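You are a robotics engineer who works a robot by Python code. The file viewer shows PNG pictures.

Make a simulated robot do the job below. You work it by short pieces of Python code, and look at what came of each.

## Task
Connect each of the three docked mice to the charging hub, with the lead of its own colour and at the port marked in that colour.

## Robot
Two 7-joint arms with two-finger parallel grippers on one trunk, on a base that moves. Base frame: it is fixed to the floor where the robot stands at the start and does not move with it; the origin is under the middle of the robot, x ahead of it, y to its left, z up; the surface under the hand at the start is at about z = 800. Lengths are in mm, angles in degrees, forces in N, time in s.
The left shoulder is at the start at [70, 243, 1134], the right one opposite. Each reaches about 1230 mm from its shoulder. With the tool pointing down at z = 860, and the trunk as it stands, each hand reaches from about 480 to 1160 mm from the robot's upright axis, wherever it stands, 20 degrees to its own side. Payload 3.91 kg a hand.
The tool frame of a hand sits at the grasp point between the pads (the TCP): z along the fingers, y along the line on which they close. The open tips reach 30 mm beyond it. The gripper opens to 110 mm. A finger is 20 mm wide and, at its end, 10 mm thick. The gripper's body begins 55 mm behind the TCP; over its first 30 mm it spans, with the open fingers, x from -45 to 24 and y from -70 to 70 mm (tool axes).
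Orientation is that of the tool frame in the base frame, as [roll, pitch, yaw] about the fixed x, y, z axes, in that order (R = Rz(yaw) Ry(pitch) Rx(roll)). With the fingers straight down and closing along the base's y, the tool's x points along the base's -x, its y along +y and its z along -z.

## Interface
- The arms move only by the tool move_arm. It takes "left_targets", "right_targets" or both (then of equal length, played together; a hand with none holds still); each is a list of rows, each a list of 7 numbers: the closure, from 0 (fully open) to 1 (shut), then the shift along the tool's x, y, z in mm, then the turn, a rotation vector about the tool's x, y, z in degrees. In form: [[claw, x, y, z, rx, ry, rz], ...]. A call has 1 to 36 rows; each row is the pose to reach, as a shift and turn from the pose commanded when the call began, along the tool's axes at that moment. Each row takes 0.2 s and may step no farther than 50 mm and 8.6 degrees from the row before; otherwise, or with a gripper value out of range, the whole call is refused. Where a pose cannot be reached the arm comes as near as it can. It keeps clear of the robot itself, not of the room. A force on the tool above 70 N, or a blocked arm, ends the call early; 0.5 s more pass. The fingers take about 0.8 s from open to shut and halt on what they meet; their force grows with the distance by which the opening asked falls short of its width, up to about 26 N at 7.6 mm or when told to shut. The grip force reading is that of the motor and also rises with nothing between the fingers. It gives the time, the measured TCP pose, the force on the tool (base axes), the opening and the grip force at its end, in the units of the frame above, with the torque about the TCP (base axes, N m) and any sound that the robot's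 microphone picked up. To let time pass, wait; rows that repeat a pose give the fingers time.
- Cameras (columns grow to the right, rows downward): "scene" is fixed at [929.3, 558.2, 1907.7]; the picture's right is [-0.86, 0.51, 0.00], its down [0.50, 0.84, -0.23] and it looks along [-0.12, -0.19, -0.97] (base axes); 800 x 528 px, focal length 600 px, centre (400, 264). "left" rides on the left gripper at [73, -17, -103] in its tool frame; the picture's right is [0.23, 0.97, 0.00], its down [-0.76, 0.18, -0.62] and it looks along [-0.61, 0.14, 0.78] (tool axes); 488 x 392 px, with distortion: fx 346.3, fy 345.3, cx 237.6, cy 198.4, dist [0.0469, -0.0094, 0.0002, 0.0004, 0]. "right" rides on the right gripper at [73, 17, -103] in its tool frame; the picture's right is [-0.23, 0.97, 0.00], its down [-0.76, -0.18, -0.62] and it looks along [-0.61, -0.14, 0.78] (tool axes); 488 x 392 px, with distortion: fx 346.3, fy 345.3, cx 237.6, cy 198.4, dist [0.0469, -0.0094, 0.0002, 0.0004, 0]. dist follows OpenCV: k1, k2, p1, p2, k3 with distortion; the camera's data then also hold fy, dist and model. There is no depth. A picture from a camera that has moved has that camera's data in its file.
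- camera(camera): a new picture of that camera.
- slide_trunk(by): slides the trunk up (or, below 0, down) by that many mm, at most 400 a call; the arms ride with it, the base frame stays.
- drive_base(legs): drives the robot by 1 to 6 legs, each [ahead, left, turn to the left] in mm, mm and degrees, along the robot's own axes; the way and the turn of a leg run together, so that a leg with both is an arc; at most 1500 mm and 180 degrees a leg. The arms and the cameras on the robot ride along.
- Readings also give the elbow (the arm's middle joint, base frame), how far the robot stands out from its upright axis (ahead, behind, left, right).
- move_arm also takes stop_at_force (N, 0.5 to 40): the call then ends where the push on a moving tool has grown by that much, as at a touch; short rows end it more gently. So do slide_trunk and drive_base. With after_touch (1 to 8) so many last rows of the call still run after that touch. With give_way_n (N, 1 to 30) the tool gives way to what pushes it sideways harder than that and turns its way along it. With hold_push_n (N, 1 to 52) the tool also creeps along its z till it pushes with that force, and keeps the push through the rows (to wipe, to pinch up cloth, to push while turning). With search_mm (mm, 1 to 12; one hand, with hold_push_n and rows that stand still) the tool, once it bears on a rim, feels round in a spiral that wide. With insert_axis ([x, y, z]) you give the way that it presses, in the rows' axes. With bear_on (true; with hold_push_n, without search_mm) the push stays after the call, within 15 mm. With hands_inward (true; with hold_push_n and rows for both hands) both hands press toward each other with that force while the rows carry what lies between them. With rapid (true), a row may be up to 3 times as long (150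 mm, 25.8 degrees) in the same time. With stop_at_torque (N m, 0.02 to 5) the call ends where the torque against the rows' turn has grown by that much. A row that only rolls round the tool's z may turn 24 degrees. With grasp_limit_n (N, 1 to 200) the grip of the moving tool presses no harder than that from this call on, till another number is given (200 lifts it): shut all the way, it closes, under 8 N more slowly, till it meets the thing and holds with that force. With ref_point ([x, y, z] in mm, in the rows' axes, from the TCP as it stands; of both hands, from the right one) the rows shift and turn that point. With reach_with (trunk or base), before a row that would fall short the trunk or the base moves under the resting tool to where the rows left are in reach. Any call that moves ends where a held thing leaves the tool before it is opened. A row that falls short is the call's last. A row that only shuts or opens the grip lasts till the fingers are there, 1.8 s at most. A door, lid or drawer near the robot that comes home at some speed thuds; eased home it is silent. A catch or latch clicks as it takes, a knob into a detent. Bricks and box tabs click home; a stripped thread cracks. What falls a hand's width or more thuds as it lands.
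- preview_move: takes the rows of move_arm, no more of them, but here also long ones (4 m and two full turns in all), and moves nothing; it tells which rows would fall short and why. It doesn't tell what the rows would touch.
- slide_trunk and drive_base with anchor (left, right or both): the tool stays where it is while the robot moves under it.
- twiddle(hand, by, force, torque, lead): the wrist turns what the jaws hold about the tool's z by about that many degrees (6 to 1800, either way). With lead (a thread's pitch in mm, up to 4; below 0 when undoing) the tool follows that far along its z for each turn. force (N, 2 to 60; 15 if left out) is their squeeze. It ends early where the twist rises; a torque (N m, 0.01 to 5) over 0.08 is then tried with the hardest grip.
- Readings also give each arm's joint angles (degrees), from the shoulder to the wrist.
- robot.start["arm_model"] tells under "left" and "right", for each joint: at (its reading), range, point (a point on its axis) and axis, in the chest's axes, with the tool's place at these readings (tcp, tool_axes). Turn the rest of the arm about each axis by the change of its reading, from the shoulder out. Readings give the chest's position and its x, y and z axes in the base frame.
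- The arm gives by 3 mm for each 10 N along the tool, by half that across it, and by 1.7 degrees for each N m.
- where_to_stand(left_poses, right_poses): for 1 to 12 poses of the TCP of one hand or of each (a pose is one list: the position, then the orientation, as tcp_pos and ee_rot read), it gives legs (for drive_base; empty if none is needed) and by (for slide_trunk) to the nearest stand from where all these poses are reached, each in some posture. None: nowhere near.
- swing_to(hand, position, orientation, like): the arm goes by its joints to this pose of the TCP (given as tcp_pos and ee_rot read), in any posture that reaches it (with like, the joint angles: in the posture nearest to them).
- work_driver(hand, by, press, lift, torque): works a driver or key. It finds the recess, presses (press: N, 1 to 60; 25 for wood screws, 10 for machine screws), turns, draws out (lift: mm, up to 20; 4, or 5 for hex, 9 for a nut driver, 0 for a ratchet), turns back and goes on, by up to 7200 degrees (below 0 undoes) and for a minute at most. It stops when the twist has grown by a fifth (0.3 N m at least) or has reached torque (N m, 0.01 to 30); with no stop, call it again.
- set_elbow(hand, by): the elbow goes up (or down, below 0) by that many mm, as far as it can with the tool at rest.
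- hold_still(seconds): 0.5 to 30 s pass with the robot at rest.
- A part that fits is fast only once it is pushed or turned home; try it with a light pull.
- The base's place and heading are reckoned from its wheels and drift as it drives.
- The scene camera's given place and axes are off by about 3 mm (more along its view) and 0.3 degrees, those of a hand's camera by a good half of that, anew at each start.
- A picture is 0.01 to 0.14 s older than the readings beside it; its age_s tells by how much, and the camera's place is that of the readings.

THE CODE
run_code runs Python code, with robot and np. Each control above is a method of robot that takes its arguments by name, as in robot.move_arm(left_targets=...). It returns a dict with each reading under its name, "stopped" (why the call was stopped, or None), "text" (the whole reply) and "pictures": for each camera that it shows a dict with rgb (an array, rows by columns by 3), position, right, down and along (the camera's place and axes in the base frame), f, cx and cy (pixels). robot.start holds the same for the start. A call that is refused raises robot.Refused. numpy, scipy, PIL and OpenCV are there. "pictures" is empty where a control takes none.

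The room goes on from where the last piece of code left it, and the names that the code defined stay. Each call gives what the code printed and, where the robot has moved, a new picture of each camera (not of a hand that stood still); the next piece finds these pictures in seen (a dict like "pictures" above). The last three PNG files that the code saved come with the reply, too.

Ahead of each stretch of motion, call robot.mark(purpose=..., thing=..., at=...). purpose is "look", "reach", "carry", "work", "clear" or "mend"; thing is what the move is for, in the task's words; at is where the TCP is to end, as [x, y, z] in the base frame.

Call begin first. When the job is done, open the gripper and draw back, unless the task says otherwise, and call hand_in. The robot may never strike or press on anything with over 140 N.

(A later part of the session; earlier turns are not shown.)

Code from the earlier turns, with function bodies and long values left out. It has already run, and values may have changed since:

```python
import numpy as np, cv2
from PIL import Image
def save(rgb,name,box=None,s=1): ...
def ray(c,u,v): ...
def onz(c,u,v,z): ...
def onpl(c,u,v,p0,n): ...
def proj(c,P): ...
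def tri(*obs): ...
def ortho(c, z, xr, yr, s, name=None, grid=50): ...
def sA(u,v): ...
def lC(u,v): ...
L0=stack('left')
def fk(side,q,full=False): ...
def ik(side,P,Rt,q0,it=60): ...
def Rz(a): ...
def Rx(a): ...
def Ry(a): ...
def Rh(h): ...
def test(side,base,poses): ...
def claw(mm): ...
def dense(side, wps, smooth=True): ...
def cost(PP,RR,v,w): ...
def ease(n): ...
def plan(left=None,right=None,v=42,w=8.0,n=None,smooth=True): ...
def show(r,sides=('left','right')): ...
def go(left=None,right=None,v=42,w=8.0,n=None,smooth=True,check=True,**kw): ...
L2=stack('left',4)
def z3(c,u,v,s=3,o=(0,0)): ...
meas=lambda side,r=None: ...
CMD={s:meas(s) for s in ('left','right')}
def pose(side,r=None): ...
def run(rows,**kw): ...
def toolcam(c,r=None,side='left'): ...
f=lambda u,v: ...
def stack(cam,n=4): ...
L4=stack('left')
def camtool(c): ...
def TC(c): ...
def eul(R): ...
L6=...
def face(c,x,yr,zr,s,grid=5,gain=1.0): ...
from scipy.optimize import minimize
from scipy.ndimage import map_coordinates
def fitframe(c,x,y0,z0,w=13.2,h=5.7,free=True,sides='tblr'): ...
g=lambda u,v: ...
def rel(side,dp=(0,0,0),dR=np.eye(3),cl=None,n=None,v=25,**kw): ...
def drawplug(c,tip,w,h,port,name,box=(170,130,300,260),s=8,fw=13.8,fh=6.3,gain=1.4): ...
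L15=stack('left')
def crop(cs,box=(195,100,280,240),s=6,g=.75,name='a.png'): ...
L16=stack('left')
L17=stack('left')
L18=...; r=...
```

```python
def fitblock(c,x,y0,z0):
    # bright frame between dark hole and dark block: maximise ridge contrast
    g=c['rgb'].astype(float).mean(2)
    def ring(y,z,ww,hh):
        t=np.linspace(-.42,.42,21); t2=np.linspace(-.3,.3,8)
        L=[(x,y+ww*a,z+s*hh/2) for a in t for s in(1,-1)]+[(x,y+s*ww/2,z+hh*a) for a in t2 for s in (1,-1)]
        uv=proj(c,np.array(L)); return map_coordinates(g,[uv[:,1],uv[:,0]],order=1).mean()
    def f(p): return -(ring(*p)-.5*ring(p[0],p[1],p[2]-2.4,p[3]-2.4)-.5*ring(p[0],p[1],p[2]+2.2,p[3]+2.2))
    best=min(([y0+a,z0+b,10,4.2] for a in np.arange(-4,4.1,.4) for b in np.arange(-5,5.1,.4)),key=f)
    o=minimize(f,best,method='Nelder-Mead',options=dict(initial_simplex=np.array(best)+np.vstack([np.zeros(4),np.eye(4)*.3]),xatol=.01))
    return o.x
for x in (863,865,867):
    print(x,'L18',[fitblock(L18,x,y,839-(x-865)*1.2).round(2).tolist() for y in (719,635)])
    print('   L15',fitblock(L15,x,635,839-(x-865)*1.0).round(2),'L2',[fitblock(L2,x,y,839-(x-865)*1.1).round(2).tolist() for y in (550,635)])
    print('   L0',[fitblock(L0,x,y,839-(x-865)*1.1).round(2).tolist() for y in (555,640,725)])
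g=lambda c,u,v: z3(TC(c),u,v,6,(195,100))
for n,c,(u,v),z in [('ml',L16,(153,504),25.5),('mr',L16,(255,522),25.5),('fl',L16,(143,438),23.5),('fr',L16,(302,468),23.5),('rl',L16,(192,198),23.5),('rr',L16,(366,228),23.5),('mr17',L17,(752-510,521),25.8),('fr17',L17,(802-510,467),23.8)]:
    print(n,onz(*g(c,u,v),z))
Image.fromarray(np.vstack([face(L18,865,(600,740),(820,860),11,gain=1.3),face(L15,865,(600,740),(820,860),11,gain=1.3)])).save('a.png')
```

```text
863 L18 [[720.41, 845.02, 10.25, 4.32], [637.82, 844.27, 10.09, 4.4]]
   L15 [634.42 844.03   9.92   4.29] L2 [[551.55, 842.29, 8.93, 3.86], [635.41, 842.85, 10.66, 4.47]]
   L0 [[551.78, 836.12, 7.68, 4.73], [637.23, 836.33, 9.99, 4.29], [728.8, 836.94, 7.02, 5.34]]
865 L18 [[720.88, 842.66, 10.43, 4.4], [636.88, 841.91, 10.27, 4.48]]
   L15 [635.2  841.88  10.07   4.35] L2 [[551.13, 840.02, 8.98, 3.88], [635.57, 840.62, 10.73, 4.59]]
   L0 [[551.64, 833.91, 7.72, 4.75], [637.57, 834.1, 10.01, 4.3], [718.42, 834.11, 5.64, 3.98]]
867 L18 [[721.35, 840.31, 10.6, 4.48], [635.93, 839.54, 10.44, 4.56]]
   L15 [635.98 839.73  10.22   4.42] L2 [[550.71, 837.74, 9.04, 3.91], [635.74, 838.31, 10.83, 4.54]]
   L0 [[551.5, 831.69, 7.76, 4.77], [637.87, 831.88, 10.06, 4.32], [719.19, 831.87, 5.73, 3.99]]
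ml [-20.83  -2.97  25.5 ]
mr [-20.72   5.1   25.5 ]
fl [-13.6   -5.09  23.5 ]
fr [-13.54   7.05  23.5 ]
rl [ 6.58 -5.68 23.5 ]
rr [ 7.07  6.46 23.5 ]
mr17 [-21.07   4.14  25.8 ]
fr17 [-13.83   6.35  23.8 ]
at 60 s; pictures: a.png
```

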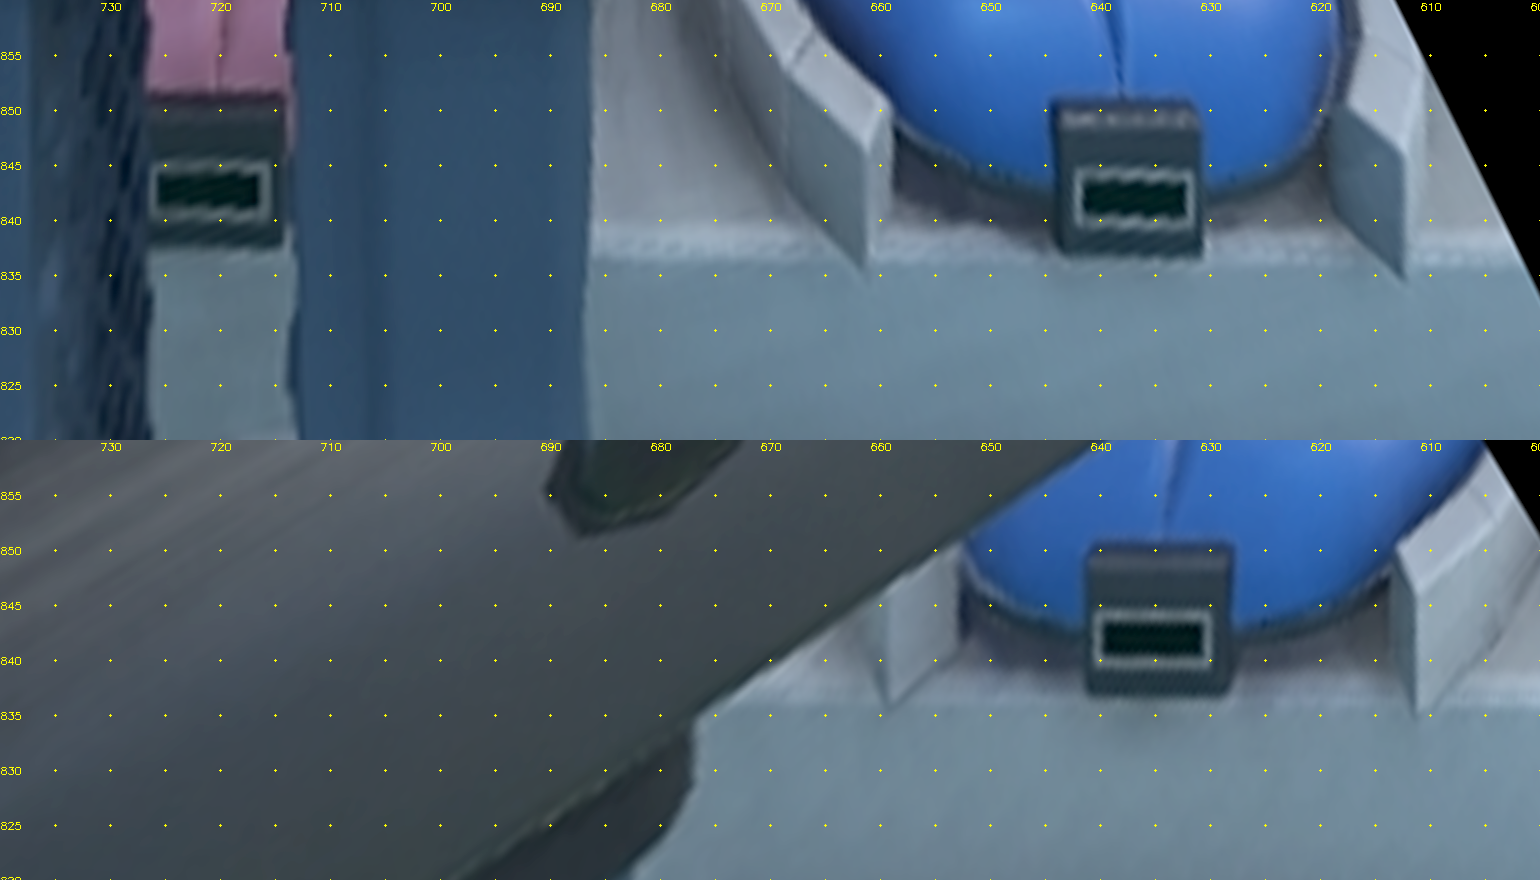

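```python
tip=np.array([-21.0,0.1,27.05]); port=np.array([866.5,721.2,840.7])
CMD['left']=camtool(L18)
R=Rh(0); tgt=port-[2.5,0,0.6]-R@tip
robot.mark(purpose="carry",thing="pink lead's mouse plug",at=tgt.tolist())
r=go(left=[(tgt,R,1)],v=10)
L19=stack('left'); p,R=camtool(L19); print(p,eul(R),'tip',p+R@tip)
for x in (865,866.5,868): print(x,fitblock(L19,x,636,840.5-(x-866.5)*1.25).round(2))
drawplug(L19,tip,8.3,2.6,port,'a.png',box=(205,160,265,220),s=13,fw=10.3,fh=4.4)
```

```text
t 61.6 stopped: None
left [841.1, 720.3, 865.2] [-179.8, 0.1, 179.7] F [0.5, -0.7, 0.2] T [-0.03, -0.01, -0.01] open 11.2 25.9 q [77.4, 54.4, -80.7, 100.7, 82.6, -89.9, 27.9]
  > left joints allow a turn about the tool's z of: [200.0, -140.0]
[841.88 720.41 866.62] [-0.16 -0.05 -0.31] tip [862.9  720.32 839.59]
865 [636.59 841.66  10.24   4.45]
866.5 [635.53 839.64  10.39   4.53]
868 [634.48 837.63  10.55   4.59]
at 62 s; pictures: scene, left, a.png
```

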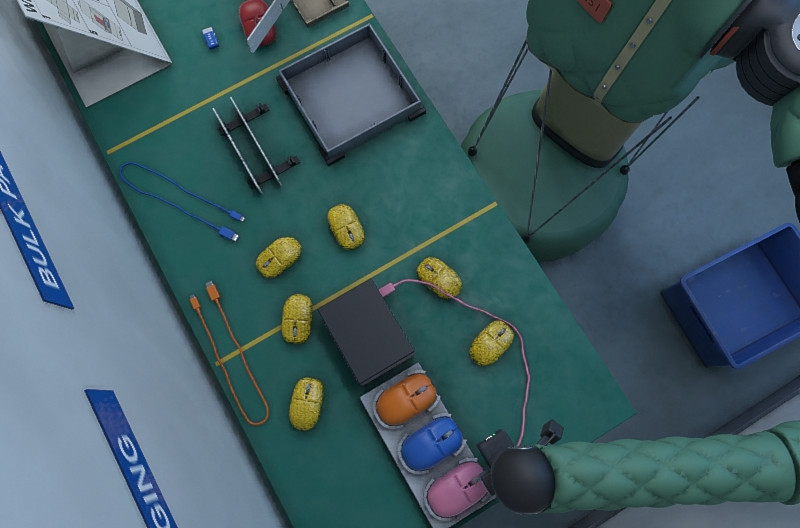

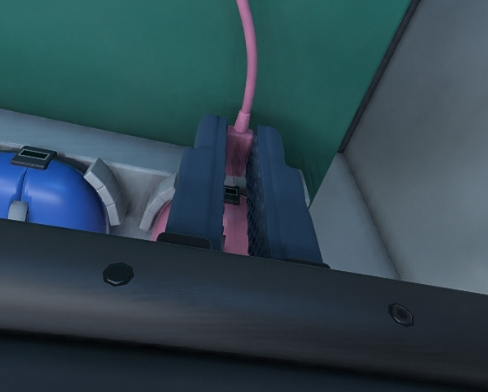

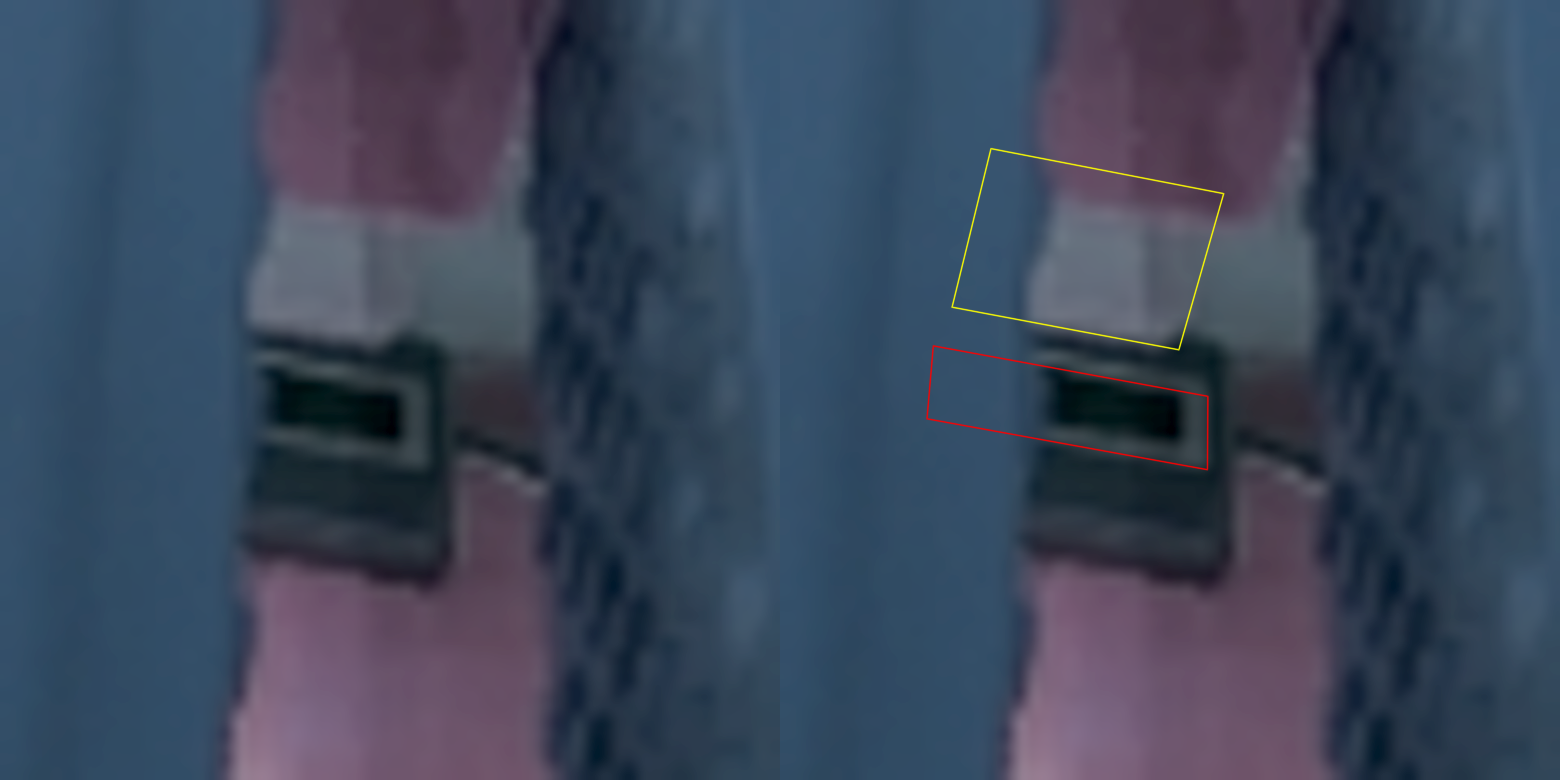

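```python
robot.mark(purpose="work",thing="pink lead's plug into the pink mouse",at=[852.5,720.8,867.4])
def feed(dy,dz,n,F,side='left',back=0.0,step=0.9):
    rows=[[1,back,dy,-dz,0,0,0]]+[[1,back-step*k,dy,-dz,0,0,0] for k in range(1,n+1)]
    return run({side+'_targets':rows},stop_at_force=F)
r=feed(0.45,0.8,14,5)
L20=stack('left'); p,R=camtool(L20); print(p,eul(R),'tip',p+R@tip)
drawplug(L20,tip,8.3,2.6,None,'a.png',box=(205,160,265,220),s=13)
```

```text
t 64.3 stopped: stopped in row 11 (left hand): the force on the tool changed by as much as was asked; the commanded pose now lies on the row's line, as far along as the tool got
left [847.8, 721.0, 866.4] [-179.9, -0.3, 179.7] F [-3.2, 0.6, 0.3] T [0.04, 0.11, 0.0] open 11.2 26.3 q [77.5, 53.7, -80.7, 99.6, 82.6, -90.4, 27.5]
  > left joints allow a turn about the tool's z of: [200.0, -140.0]
  > stopped in row 11 (left hand): the force on the tool changed by as much as was asked; the commanded pose now lies on the row's line, as far along as the tool got
[849.83 721.38 867.31] [-0.13  0.27 -0.45] tip [870.7  721.26 840.16]
at 64 s; pictures: scene, left, a.png
```

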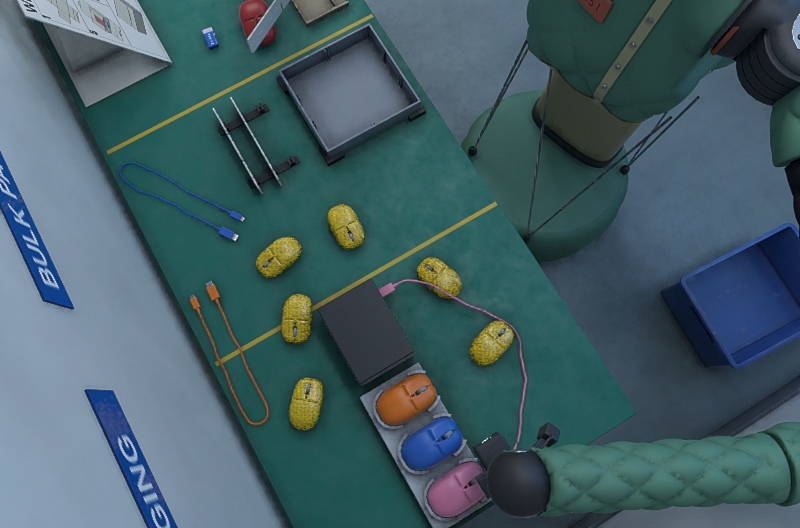

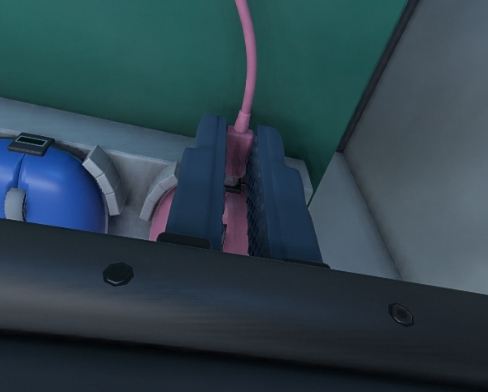

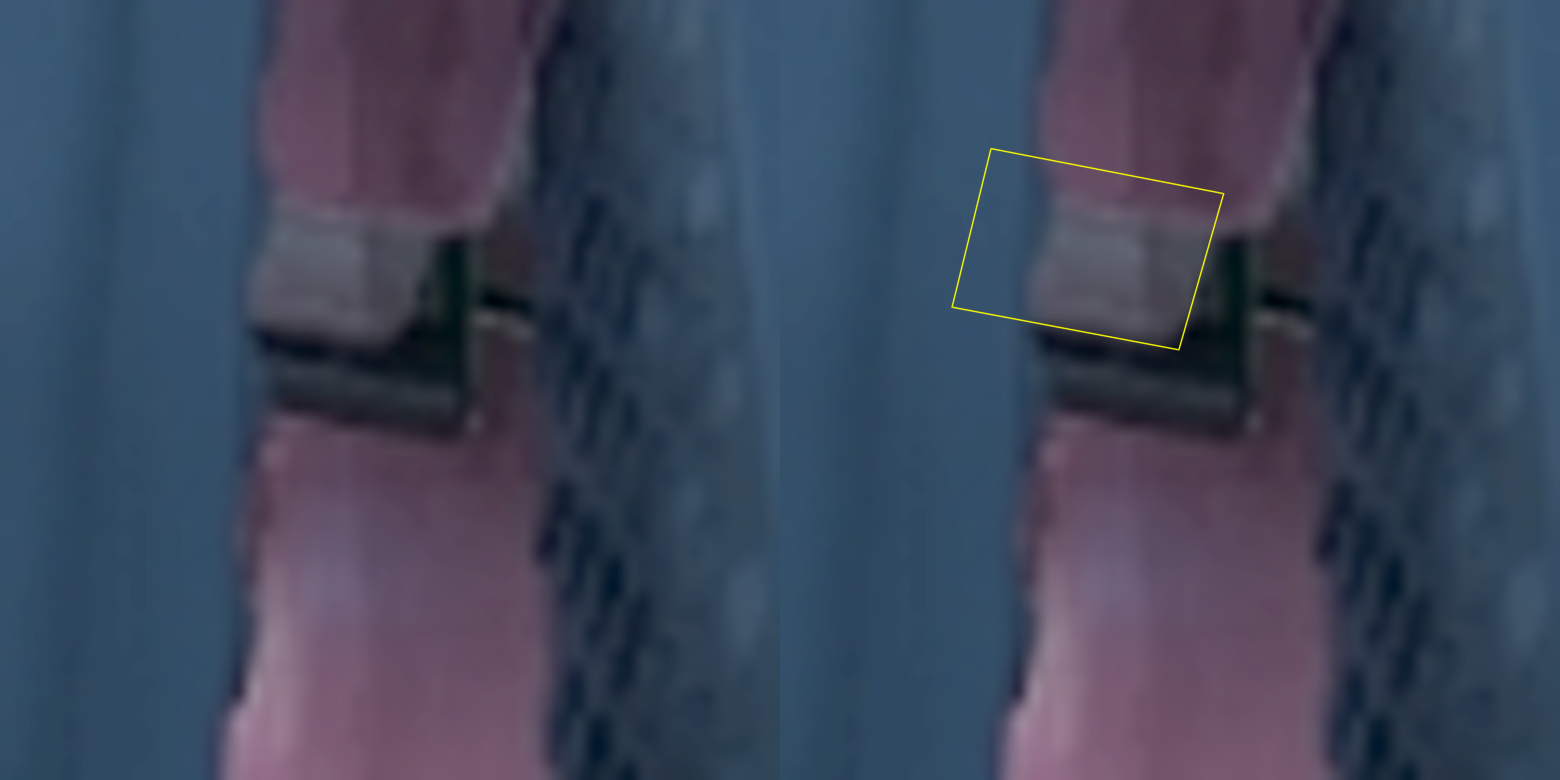

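```python
for x in (868,869.5,871): print(x,fitblock(L20,x,634,837.5-(x-868)*1.4).round(2),fitblock(L19,x,634,837.5-(x-868)*1.35).round(2))
A=[face(L20,870.7,(712,730),(828,850),36,grid=2,gain=1.6),face(L19,869.5,(712,730),(828,850),36,grid=2,gain=1.6)]
Image.fromarray(np.hstack(A)).save('a.png')
crop([L19,L20],box=(0,130,130,240),s=6,name='b.png')
```

```text
868 [635.76 839.15  10.5    4.51] [634.48 837.63  10.55   4.59]
869.5 [634.61 836.96  10.67   4.58] [633.41 835.63  10.69   4.65]
871 [633.46 834.76  10.84   4.66] [632.37 833.61  10.87   4.71]
at 64 s; pictures: a.png, b.png
```

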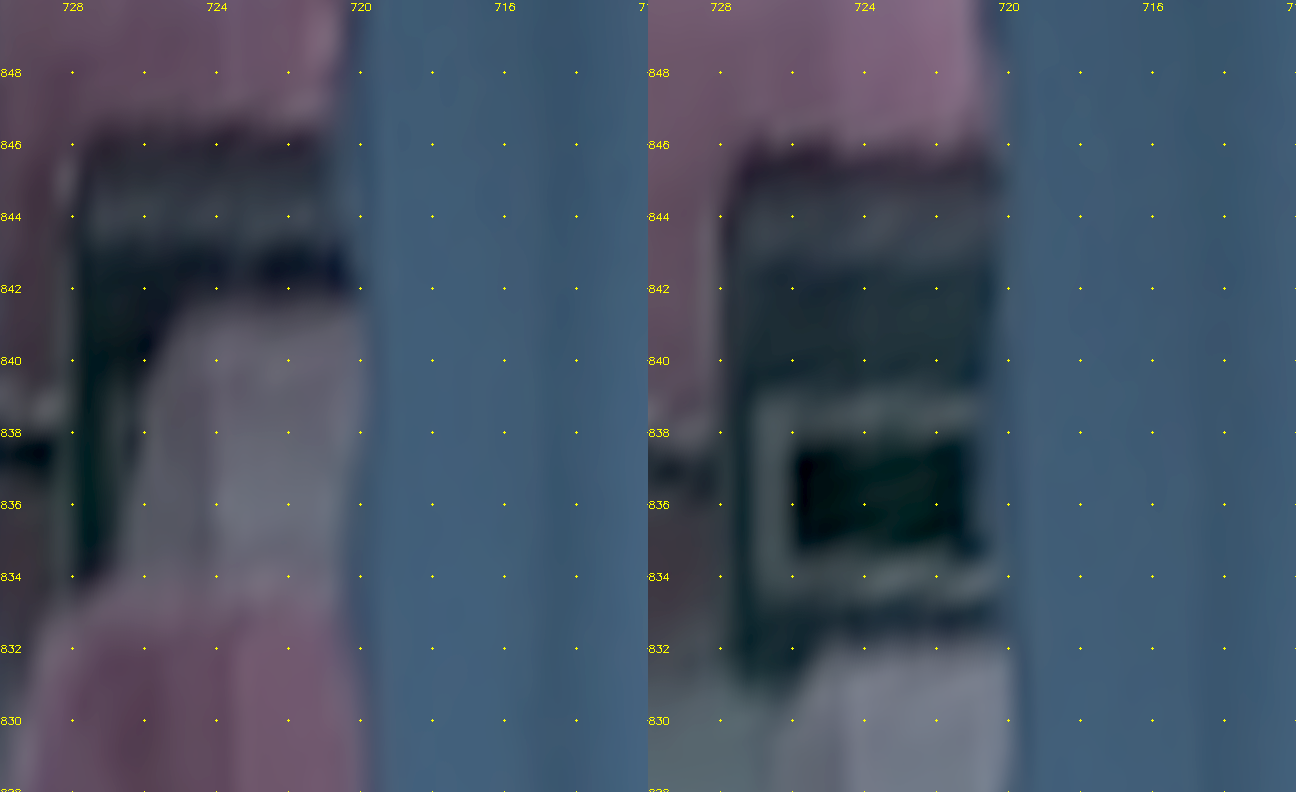

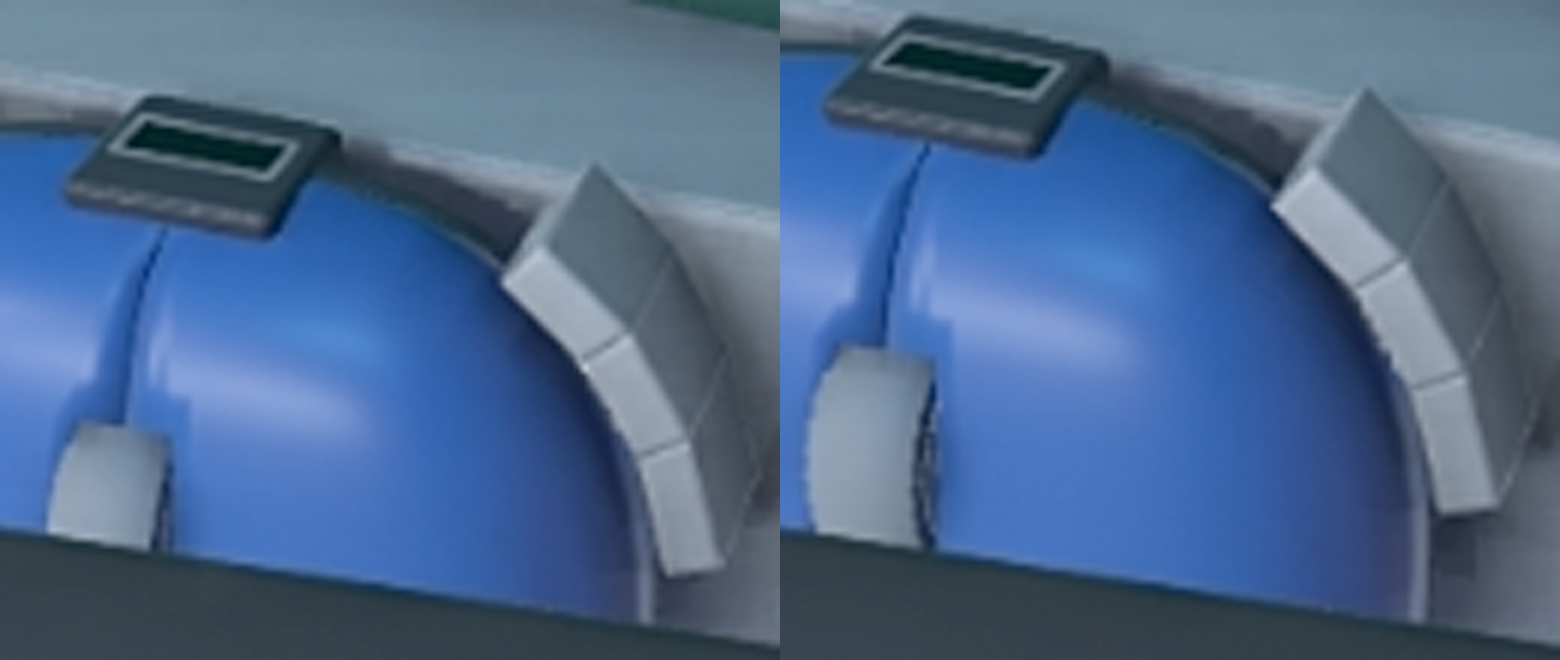

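```python
rows=[[1,1.6,0,0.6,0,0,0],[1,1.6,0,2.6,0,0,0],[1,1.4,0,3.6,0,0,0]]+[[1,1.4-0.9*k,0,3.6,0,0,0] for k in range(1,13)]
r=run({'left_targets':rows},stop_at_force=9)
L21=stack('left'); p,R=camtool(L21); print(p,eul(R),'tip',p+R@tip)
drawplug(L21,tip,8.3,2.6,None,'a.png',box=(205,160,265,220),s=13)
```

```text
t 67.1 stopped: stopped in row 12 (left hand): the force on the tool changed by as much as was asked; the commanded pose now lies on the row's line, as far along as the tool got
left [850.9, 720.5, 864.1] [-179.9, -0.7, 179.6] F [-3.4, 1.0, 0.2] T [0.0, 0.04, -0.01] open 11.1 25.8 q [77.3, 53.2, -80.7, 99.0, 82.6, -90.6, 27.3]
  > left joints allow a turn about the tool's z of: [200.0, -140.0]
  > stopped in row 12 (left hand): the force on the tool changed by as much as was asked; the commanded pose now lies on the row's line, as far along as the tool got
[852.24 719.66 863.56] [-0.05  0.65 -0.44] tip [872.93 719.58 836.28]
at 67 s; pictures: scene, left, a.png
```

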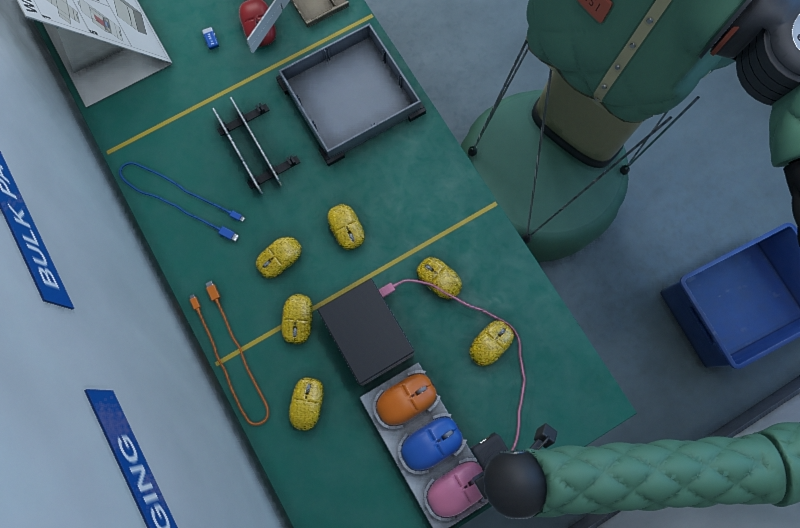

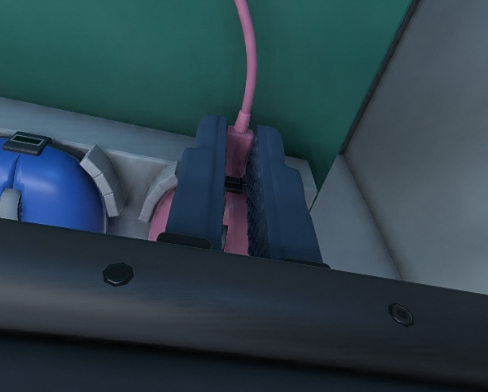

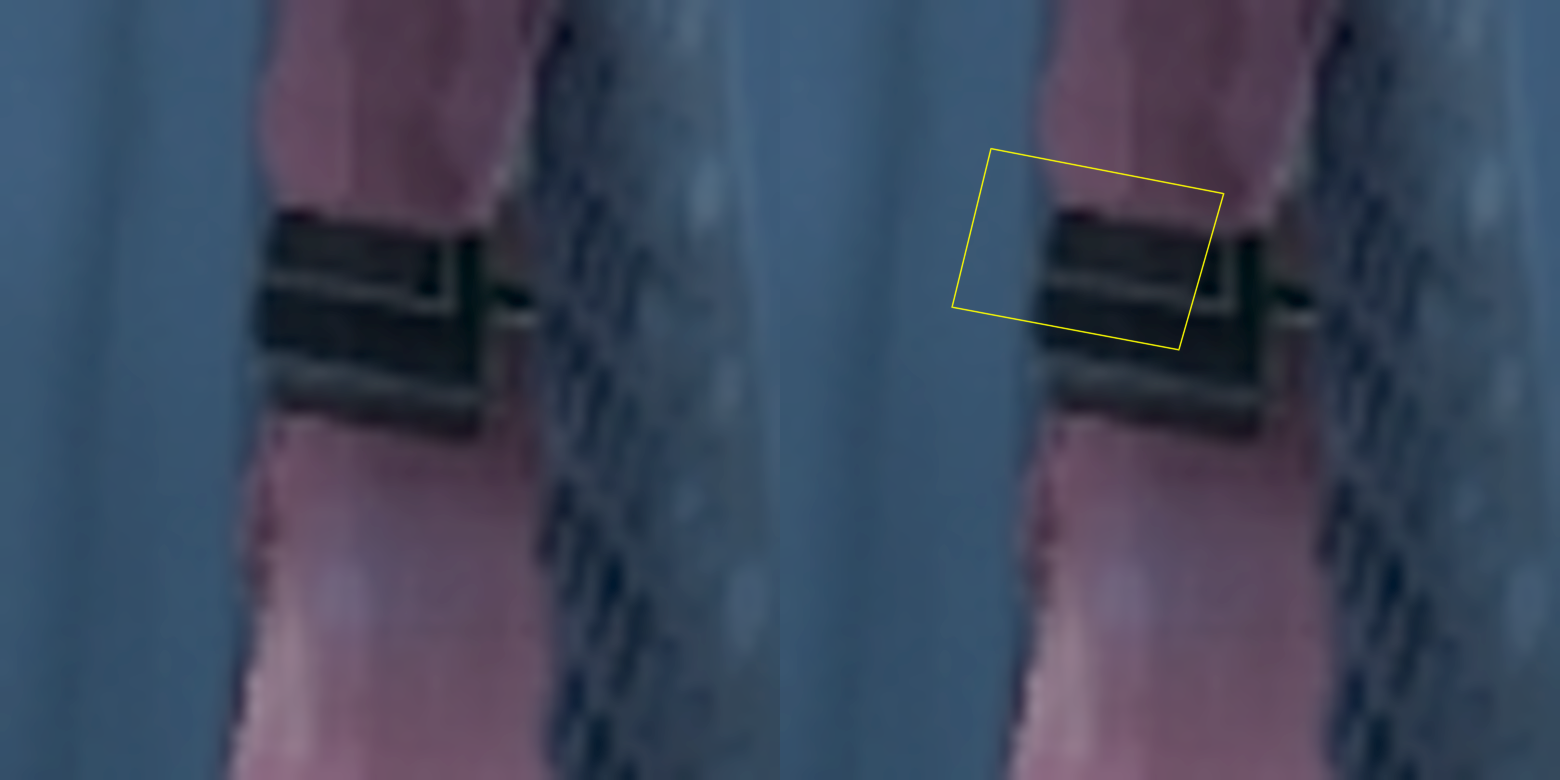

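```python
r=run({'left_targets':[[1,-0.8*k,0,0,0,0,0] for k in range(1,13)]},stop_at_force=18)
L22=stack('left'); p,R=camtool(L22); print(p,eul(R),'tip',p+R@tip)
crop([L21,L22],box=(140,110,320,240),s=4.3)
```

```text
t 70.2 stopped: stopped in row 12 (left hand): the force on the tool changed by as much as was asked; the commanded pose now lies on the row's line, as far along as the tool got
left [854.9, 720.5, 863.3] [180.0, -1.0, 179.6] F [-5.1, 0.9, 1.6] T [0.01, 0.13, -0.01] open 11.1 26.0 q [77.3, 52.8, -80.5, 98.3, 82.6, -91.0, 27.0]
  > left joints allow a turn about the tool's z of: [200.0, -140.0]
  > heard: snap
  > stopped in row 12 (left hand): the force on the tool changed by as much as was asked; the commanded pose now lies on the row's line, as far along as the tool got
[854.91 721.29 863.29] [ 0.02  1.05 -0.44] tip [875.41 721.24 835.86]
at 70 s; pictures: scene, left, a.png
```

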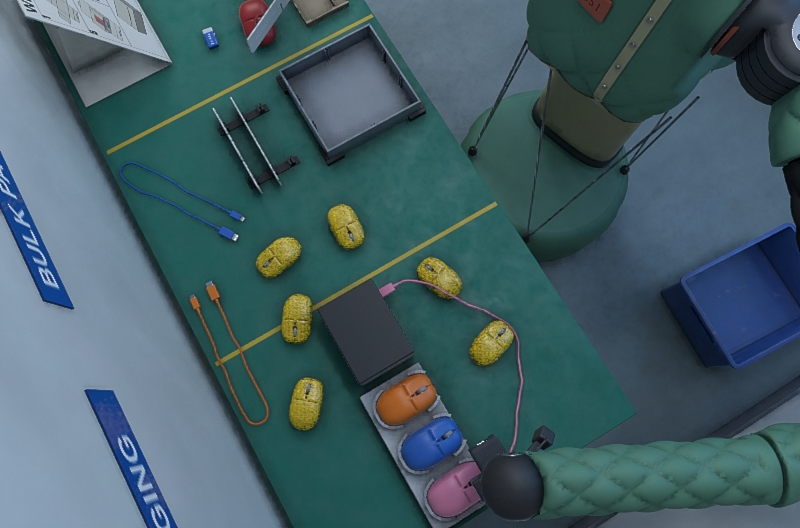

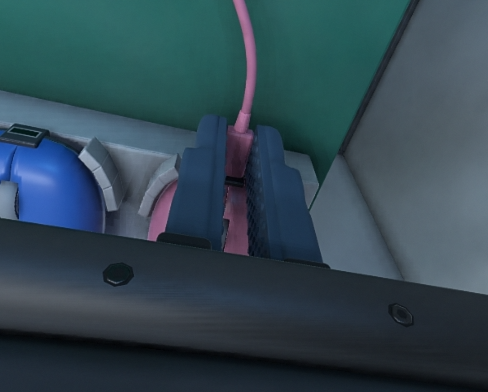

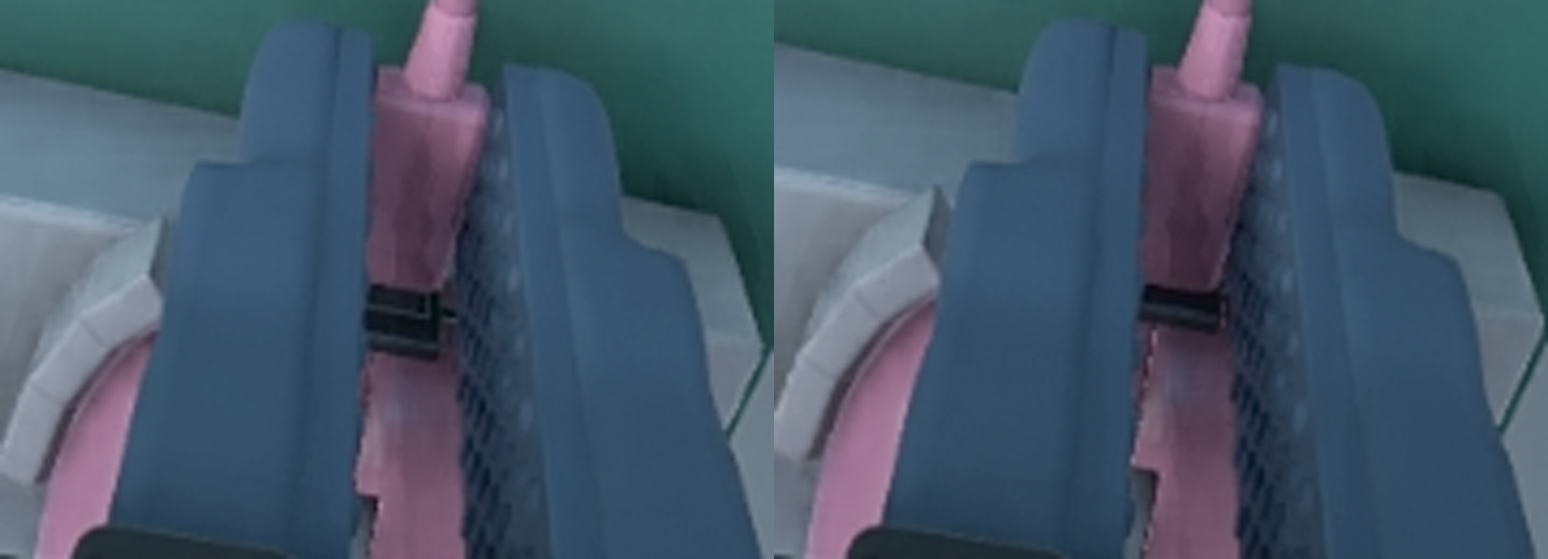

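```python
r=run({'left_targets':[[1,d,0,0,0,0,0] for d in (0.9,1.8,2.7,2.7,2.7)]})
L23=stack('left'); crop([L22,L23],box=(140,110,320,240),s=4.3)
```

```text
t 71.3 stopped: None
left [854.4, 720.8, 863.0] [180.0, 0.0, 179.7] F [3.1, 0.9, -0.5] T [0.0, -0.09, 0.06] open 11.1 25.9 q [77.1, 53.2, -80.3, 99.0, 82.0, -90.2, 27.4]
  > left_mean force: [1.78, 1.0, 0.35]
  > right_mean force: [0.05, -0.01, -0.36]
  > left joints allow a turn about the tool's z of: [200.0, -140.0]
at 71 s; pictures: scene, a.png
```

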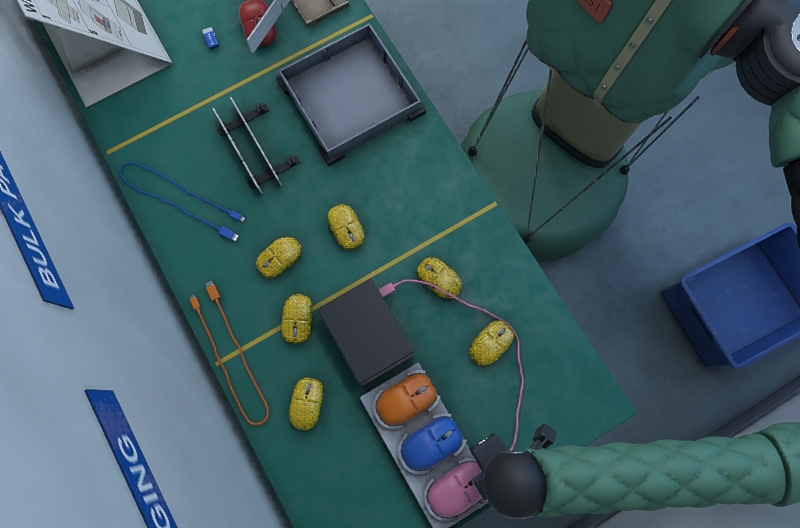

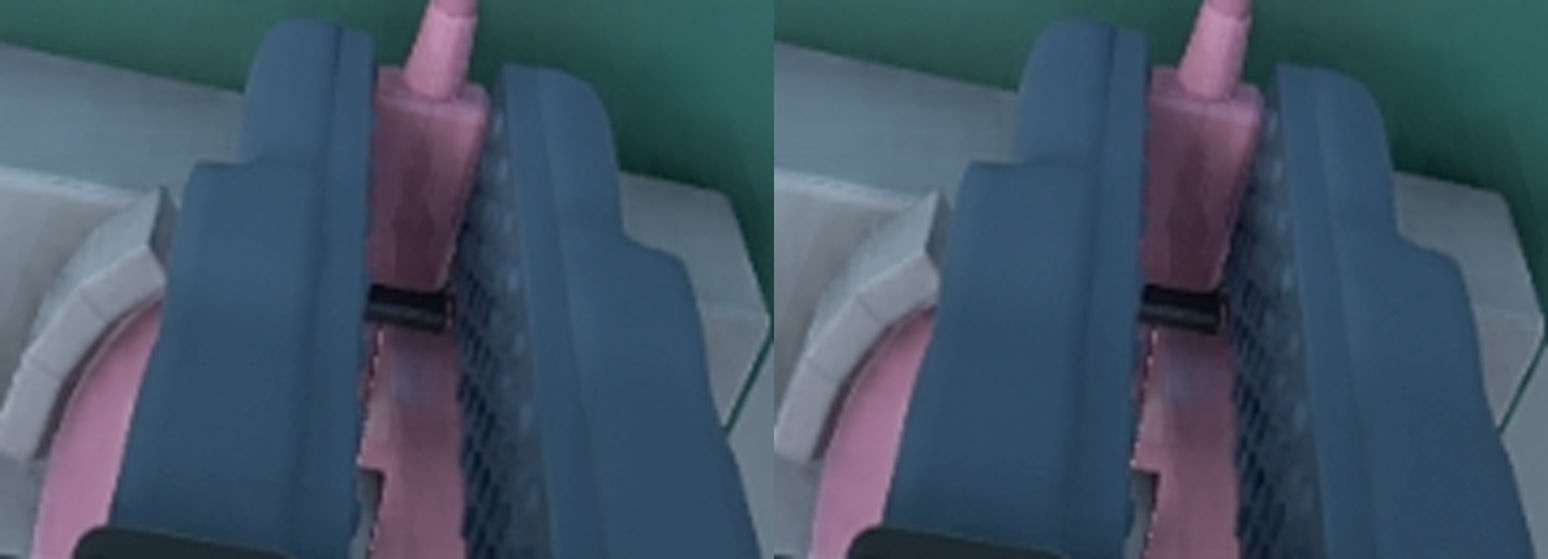

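```python
robot.mark(purpose="clear",thing="pink lead's mouse plug",at=[846,720,905])
r=run({'left_targets':[[claw(18),-0.3,0,0,0,0,0]]})
RW=Ry(-4)@Rh(-92); print(RW[:,2])
rows=plan(left=[((848,720,900),Rh(0),claw(18)),((880,640,965),Rh(-15),claw(28)),((1050,330,955),Rh(-72),claw(28)),((1112,208,892),RW,claw(28))],v=45)
pv=robot.preview_move(**rows)['text'];print(pv)
if 'every row' in pv:
    robot.mark(purpose="reach",thing="orange lead's hub plug",at=[1112,208,892])
    r=run(rows)
    L24=stack('left'); ortho(L24,808,(1090,1210),(160,260),8,'a.png',grid=10); sc4=stack('scene')
```

```text
t 71.9 stopped: None
left [851.5, 721.1, 863.0] [-179.6, -0.1, 179.6] F [0.1, -0.3, -0.3] T [0.0, 0.01, -0.02] open 18.0 0.2 q [77.0, 53.2, -80.2, 99.0, 82.5, -90.2, 27.3]
  > left joints allow a turn about the tool's z of: [200.0, -140.0]
[ 0.07  0.   -1.  ]
every row is in reach
t 75.8 stopped: None
left [1114.6, 209.5, 896.9] [175.1, 0.0, 88.3] F [-0.6, 0.1, -0.7] T [-0.05, -0.01, 0.01] open 28.1 0.0 q [84.4, -1.2, -85.1, 61.4, 79.1, -87.6, -46.9]
  > left joints allow a turn about the tool's z of: [120.0, -220.0]
at 76 s; pictures: scene, left, a.png
```

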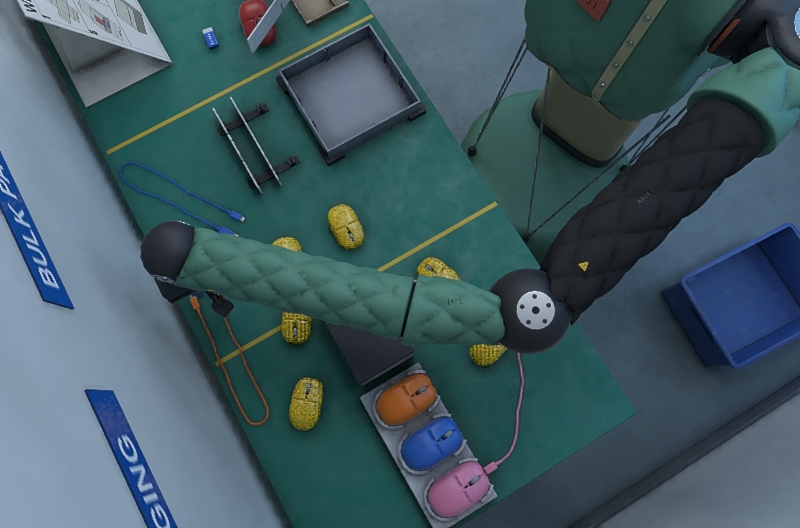

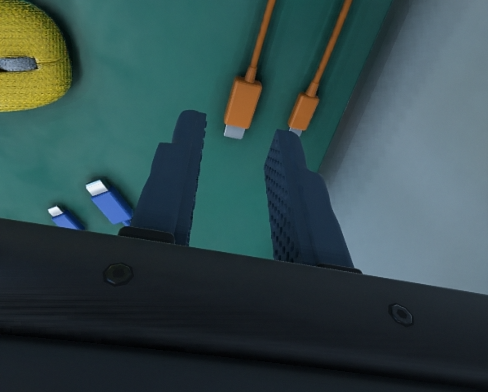

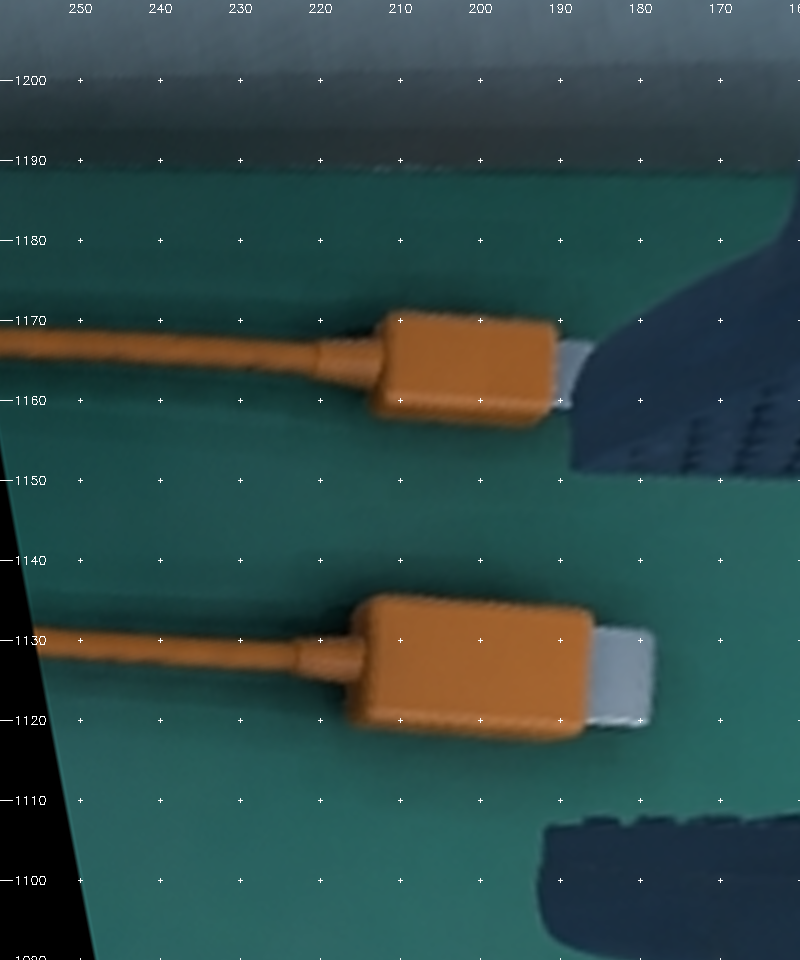

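```python
CMD['left']=camtool(L24)
RW=Ry(-2.5)@Rh(-93.3)
robot.mark(purpose="reach",thing="orange lead's hub plug",at=[1126,203.5,831])
r=go(left=[((1124.5,203.8,860),RW,claw(26)),((1125.8,203.5,834.5),RW,claw(26))],v=22)
if not r['stopped']:
    r=run({'left_targets':[[claw(26),0,0,0.9*k,0,0,0] for k in range(1,10)]},stop_at_force=2)
    L25=stack('left'); print(camtool(L25)[0],eul(camtool(L25)[1]))
    crop([L4,L25],box=(170,90,300,220),s=6)
```

```text
t 77.8 stopped: None
left [1125.5, 205.3, 836.4] [177.5, -0.3, 86.7] F [0.2, 0.9, -0.4] T [-0.02, -0.01, -0.01] open 25.6 0.1 q [81.0, -4.2, -85.9, 54.8, 78.0, -86.4, -51.9]
  > left joints allow a turn about the tool's z of: [120.0, -230.0]
t 80.0 stopped: stopped in row 9 (left hand): the force on the tool changed by as much as was asked; the commanded pose now lies on the row's line, as far along as the tool got
left [1125.0, 205.4, 831.0] [177.6, -0.3, 86.7] F [0.1, 0.1, 0.1] T [-0.02, 0.02, 0.02] open 25.6 0.0 q [81.5, -4.2, -87.3, 54.8, 79.2, -85.6, -51.7]
  > left joints allow a turn about the tool's z of: [120.0, -230.0]
  > stopped in row 9 (left hand): the force on the tool changed by as much as was asked; the commanded pose now lies on the row's line, as far along as the tool got
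[1125.44  205.05  830.31] [  2.38   0.29 -93.28]
at 80 s; pictures: scene, left, a.png
```

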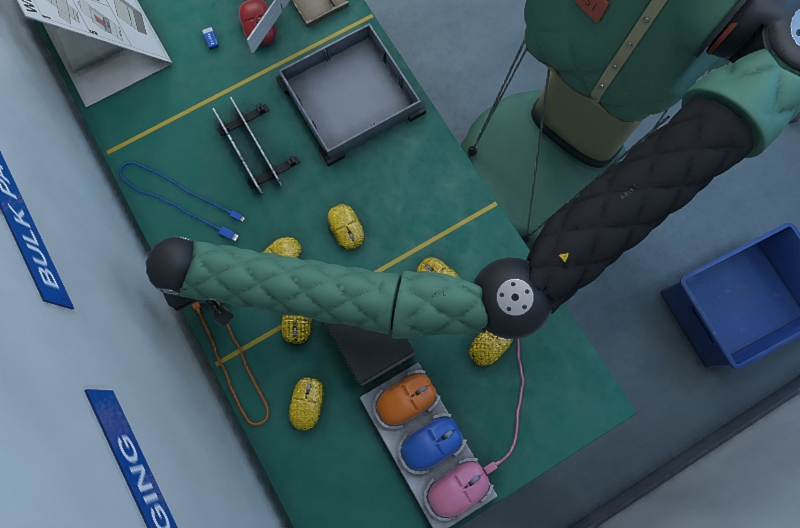

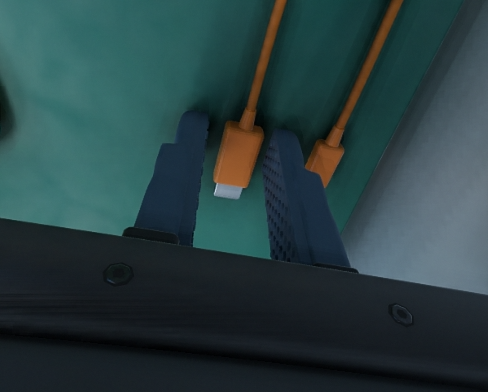

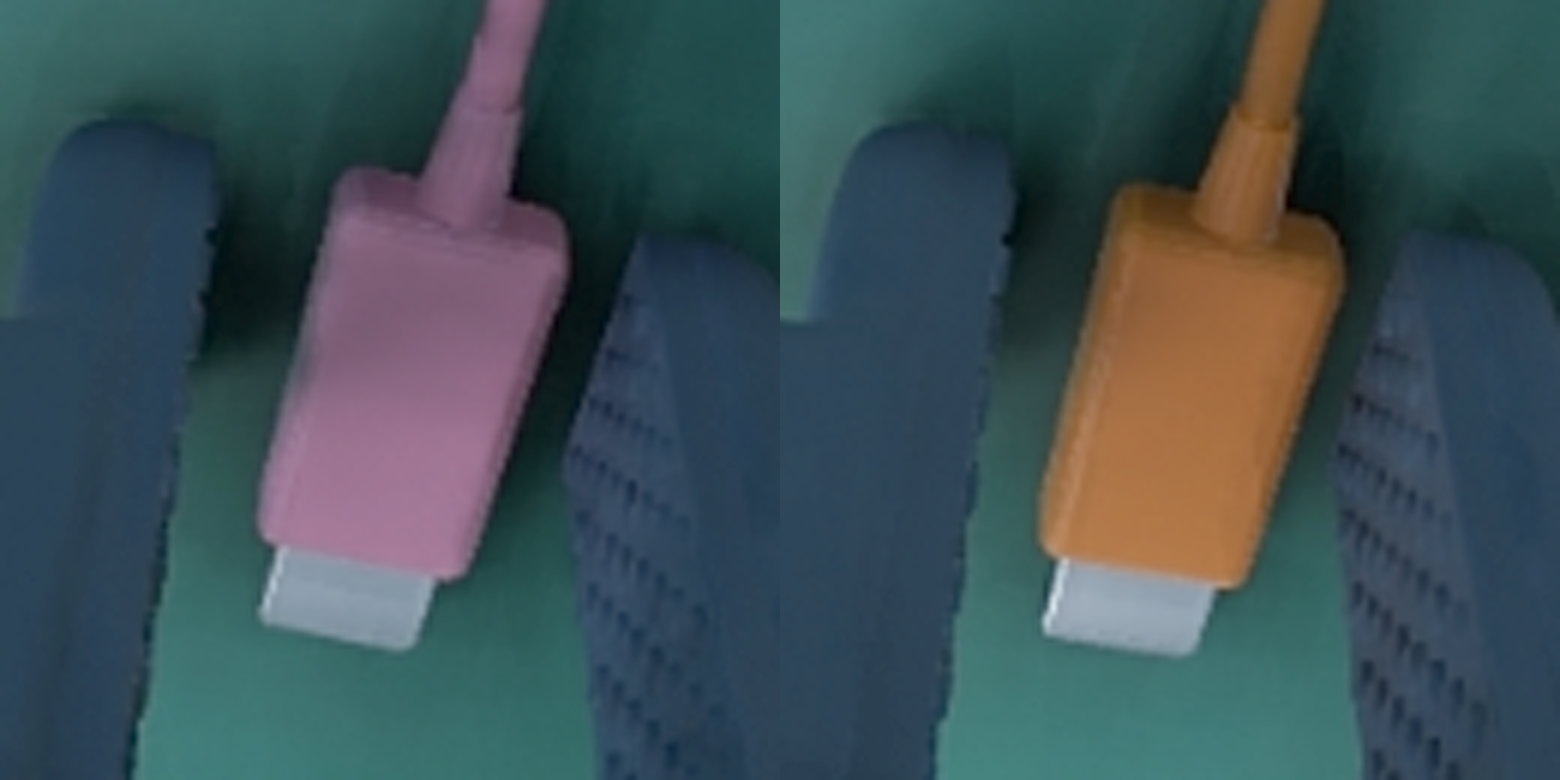

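```python
r=run({'left_targets':[[1.0,0,0,-0.2,0,0,0]]})
L26=stack('left')
if 11<r['left_opening']<18:
    CMD['left']=camtool(L26)
    rows=plan(left=[((1116,212,895),Rh(-90),1),((1050,370,985),Rh(-72),1),((930,515,990),Rh(-55),1),((818,560,918),Rh(-45),1),((806,500,886),Rh(-25),1),((816,421,878),Rh(0),1)],v=32,w=7)
    pv=robot.preview_move(**rows)['text'];print(len(rows['left_targets']),pv)
    if 'every row' in pv:
        robot.mark(purpose="carry",thing="orange lead's hub plug",at=[816,421,878])
        r=run(rows)
        L27=stack('left'); print(camtool(L27)[0],eul(camtool(L27)[1]))
        crop([L6,L26,L27],box=(195,100,280,250)); sc5=stack('scene')
```

```text
t 80.6 stopped: None
left [1126.1, 204.3, 831.4] [177.7, -0.3, 86.6] F [-0.3, 0.8, 0.7] T [0.0, 0.01, 0.01] open 15.2 25.9 q [81.5, -4.3, -87.3, 54.6, 79.3, -85.7, -51.9]
  > left joints allow a turn about the tool's z of: [120.0, -230.0]
27 every row is in reach
t 87.2 stopped: None
left [814.3, 420.4, 877.8] [180.0, 0.0, -179.8] F [0.2, 0.5, -0.6] T [0.0, -0.01, 0.03] open 15.2 26.0 q [76.4, 35.8, -80.9, 114.2, 80.1, -95.2, 59.6]
  > left joints allow a turn about the tool's z of: [230.0, -120.0]
[815.77 419.04 877.36] [0.   0.11 0.11]
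at 87 s; pictures: scene, left, a.png
```

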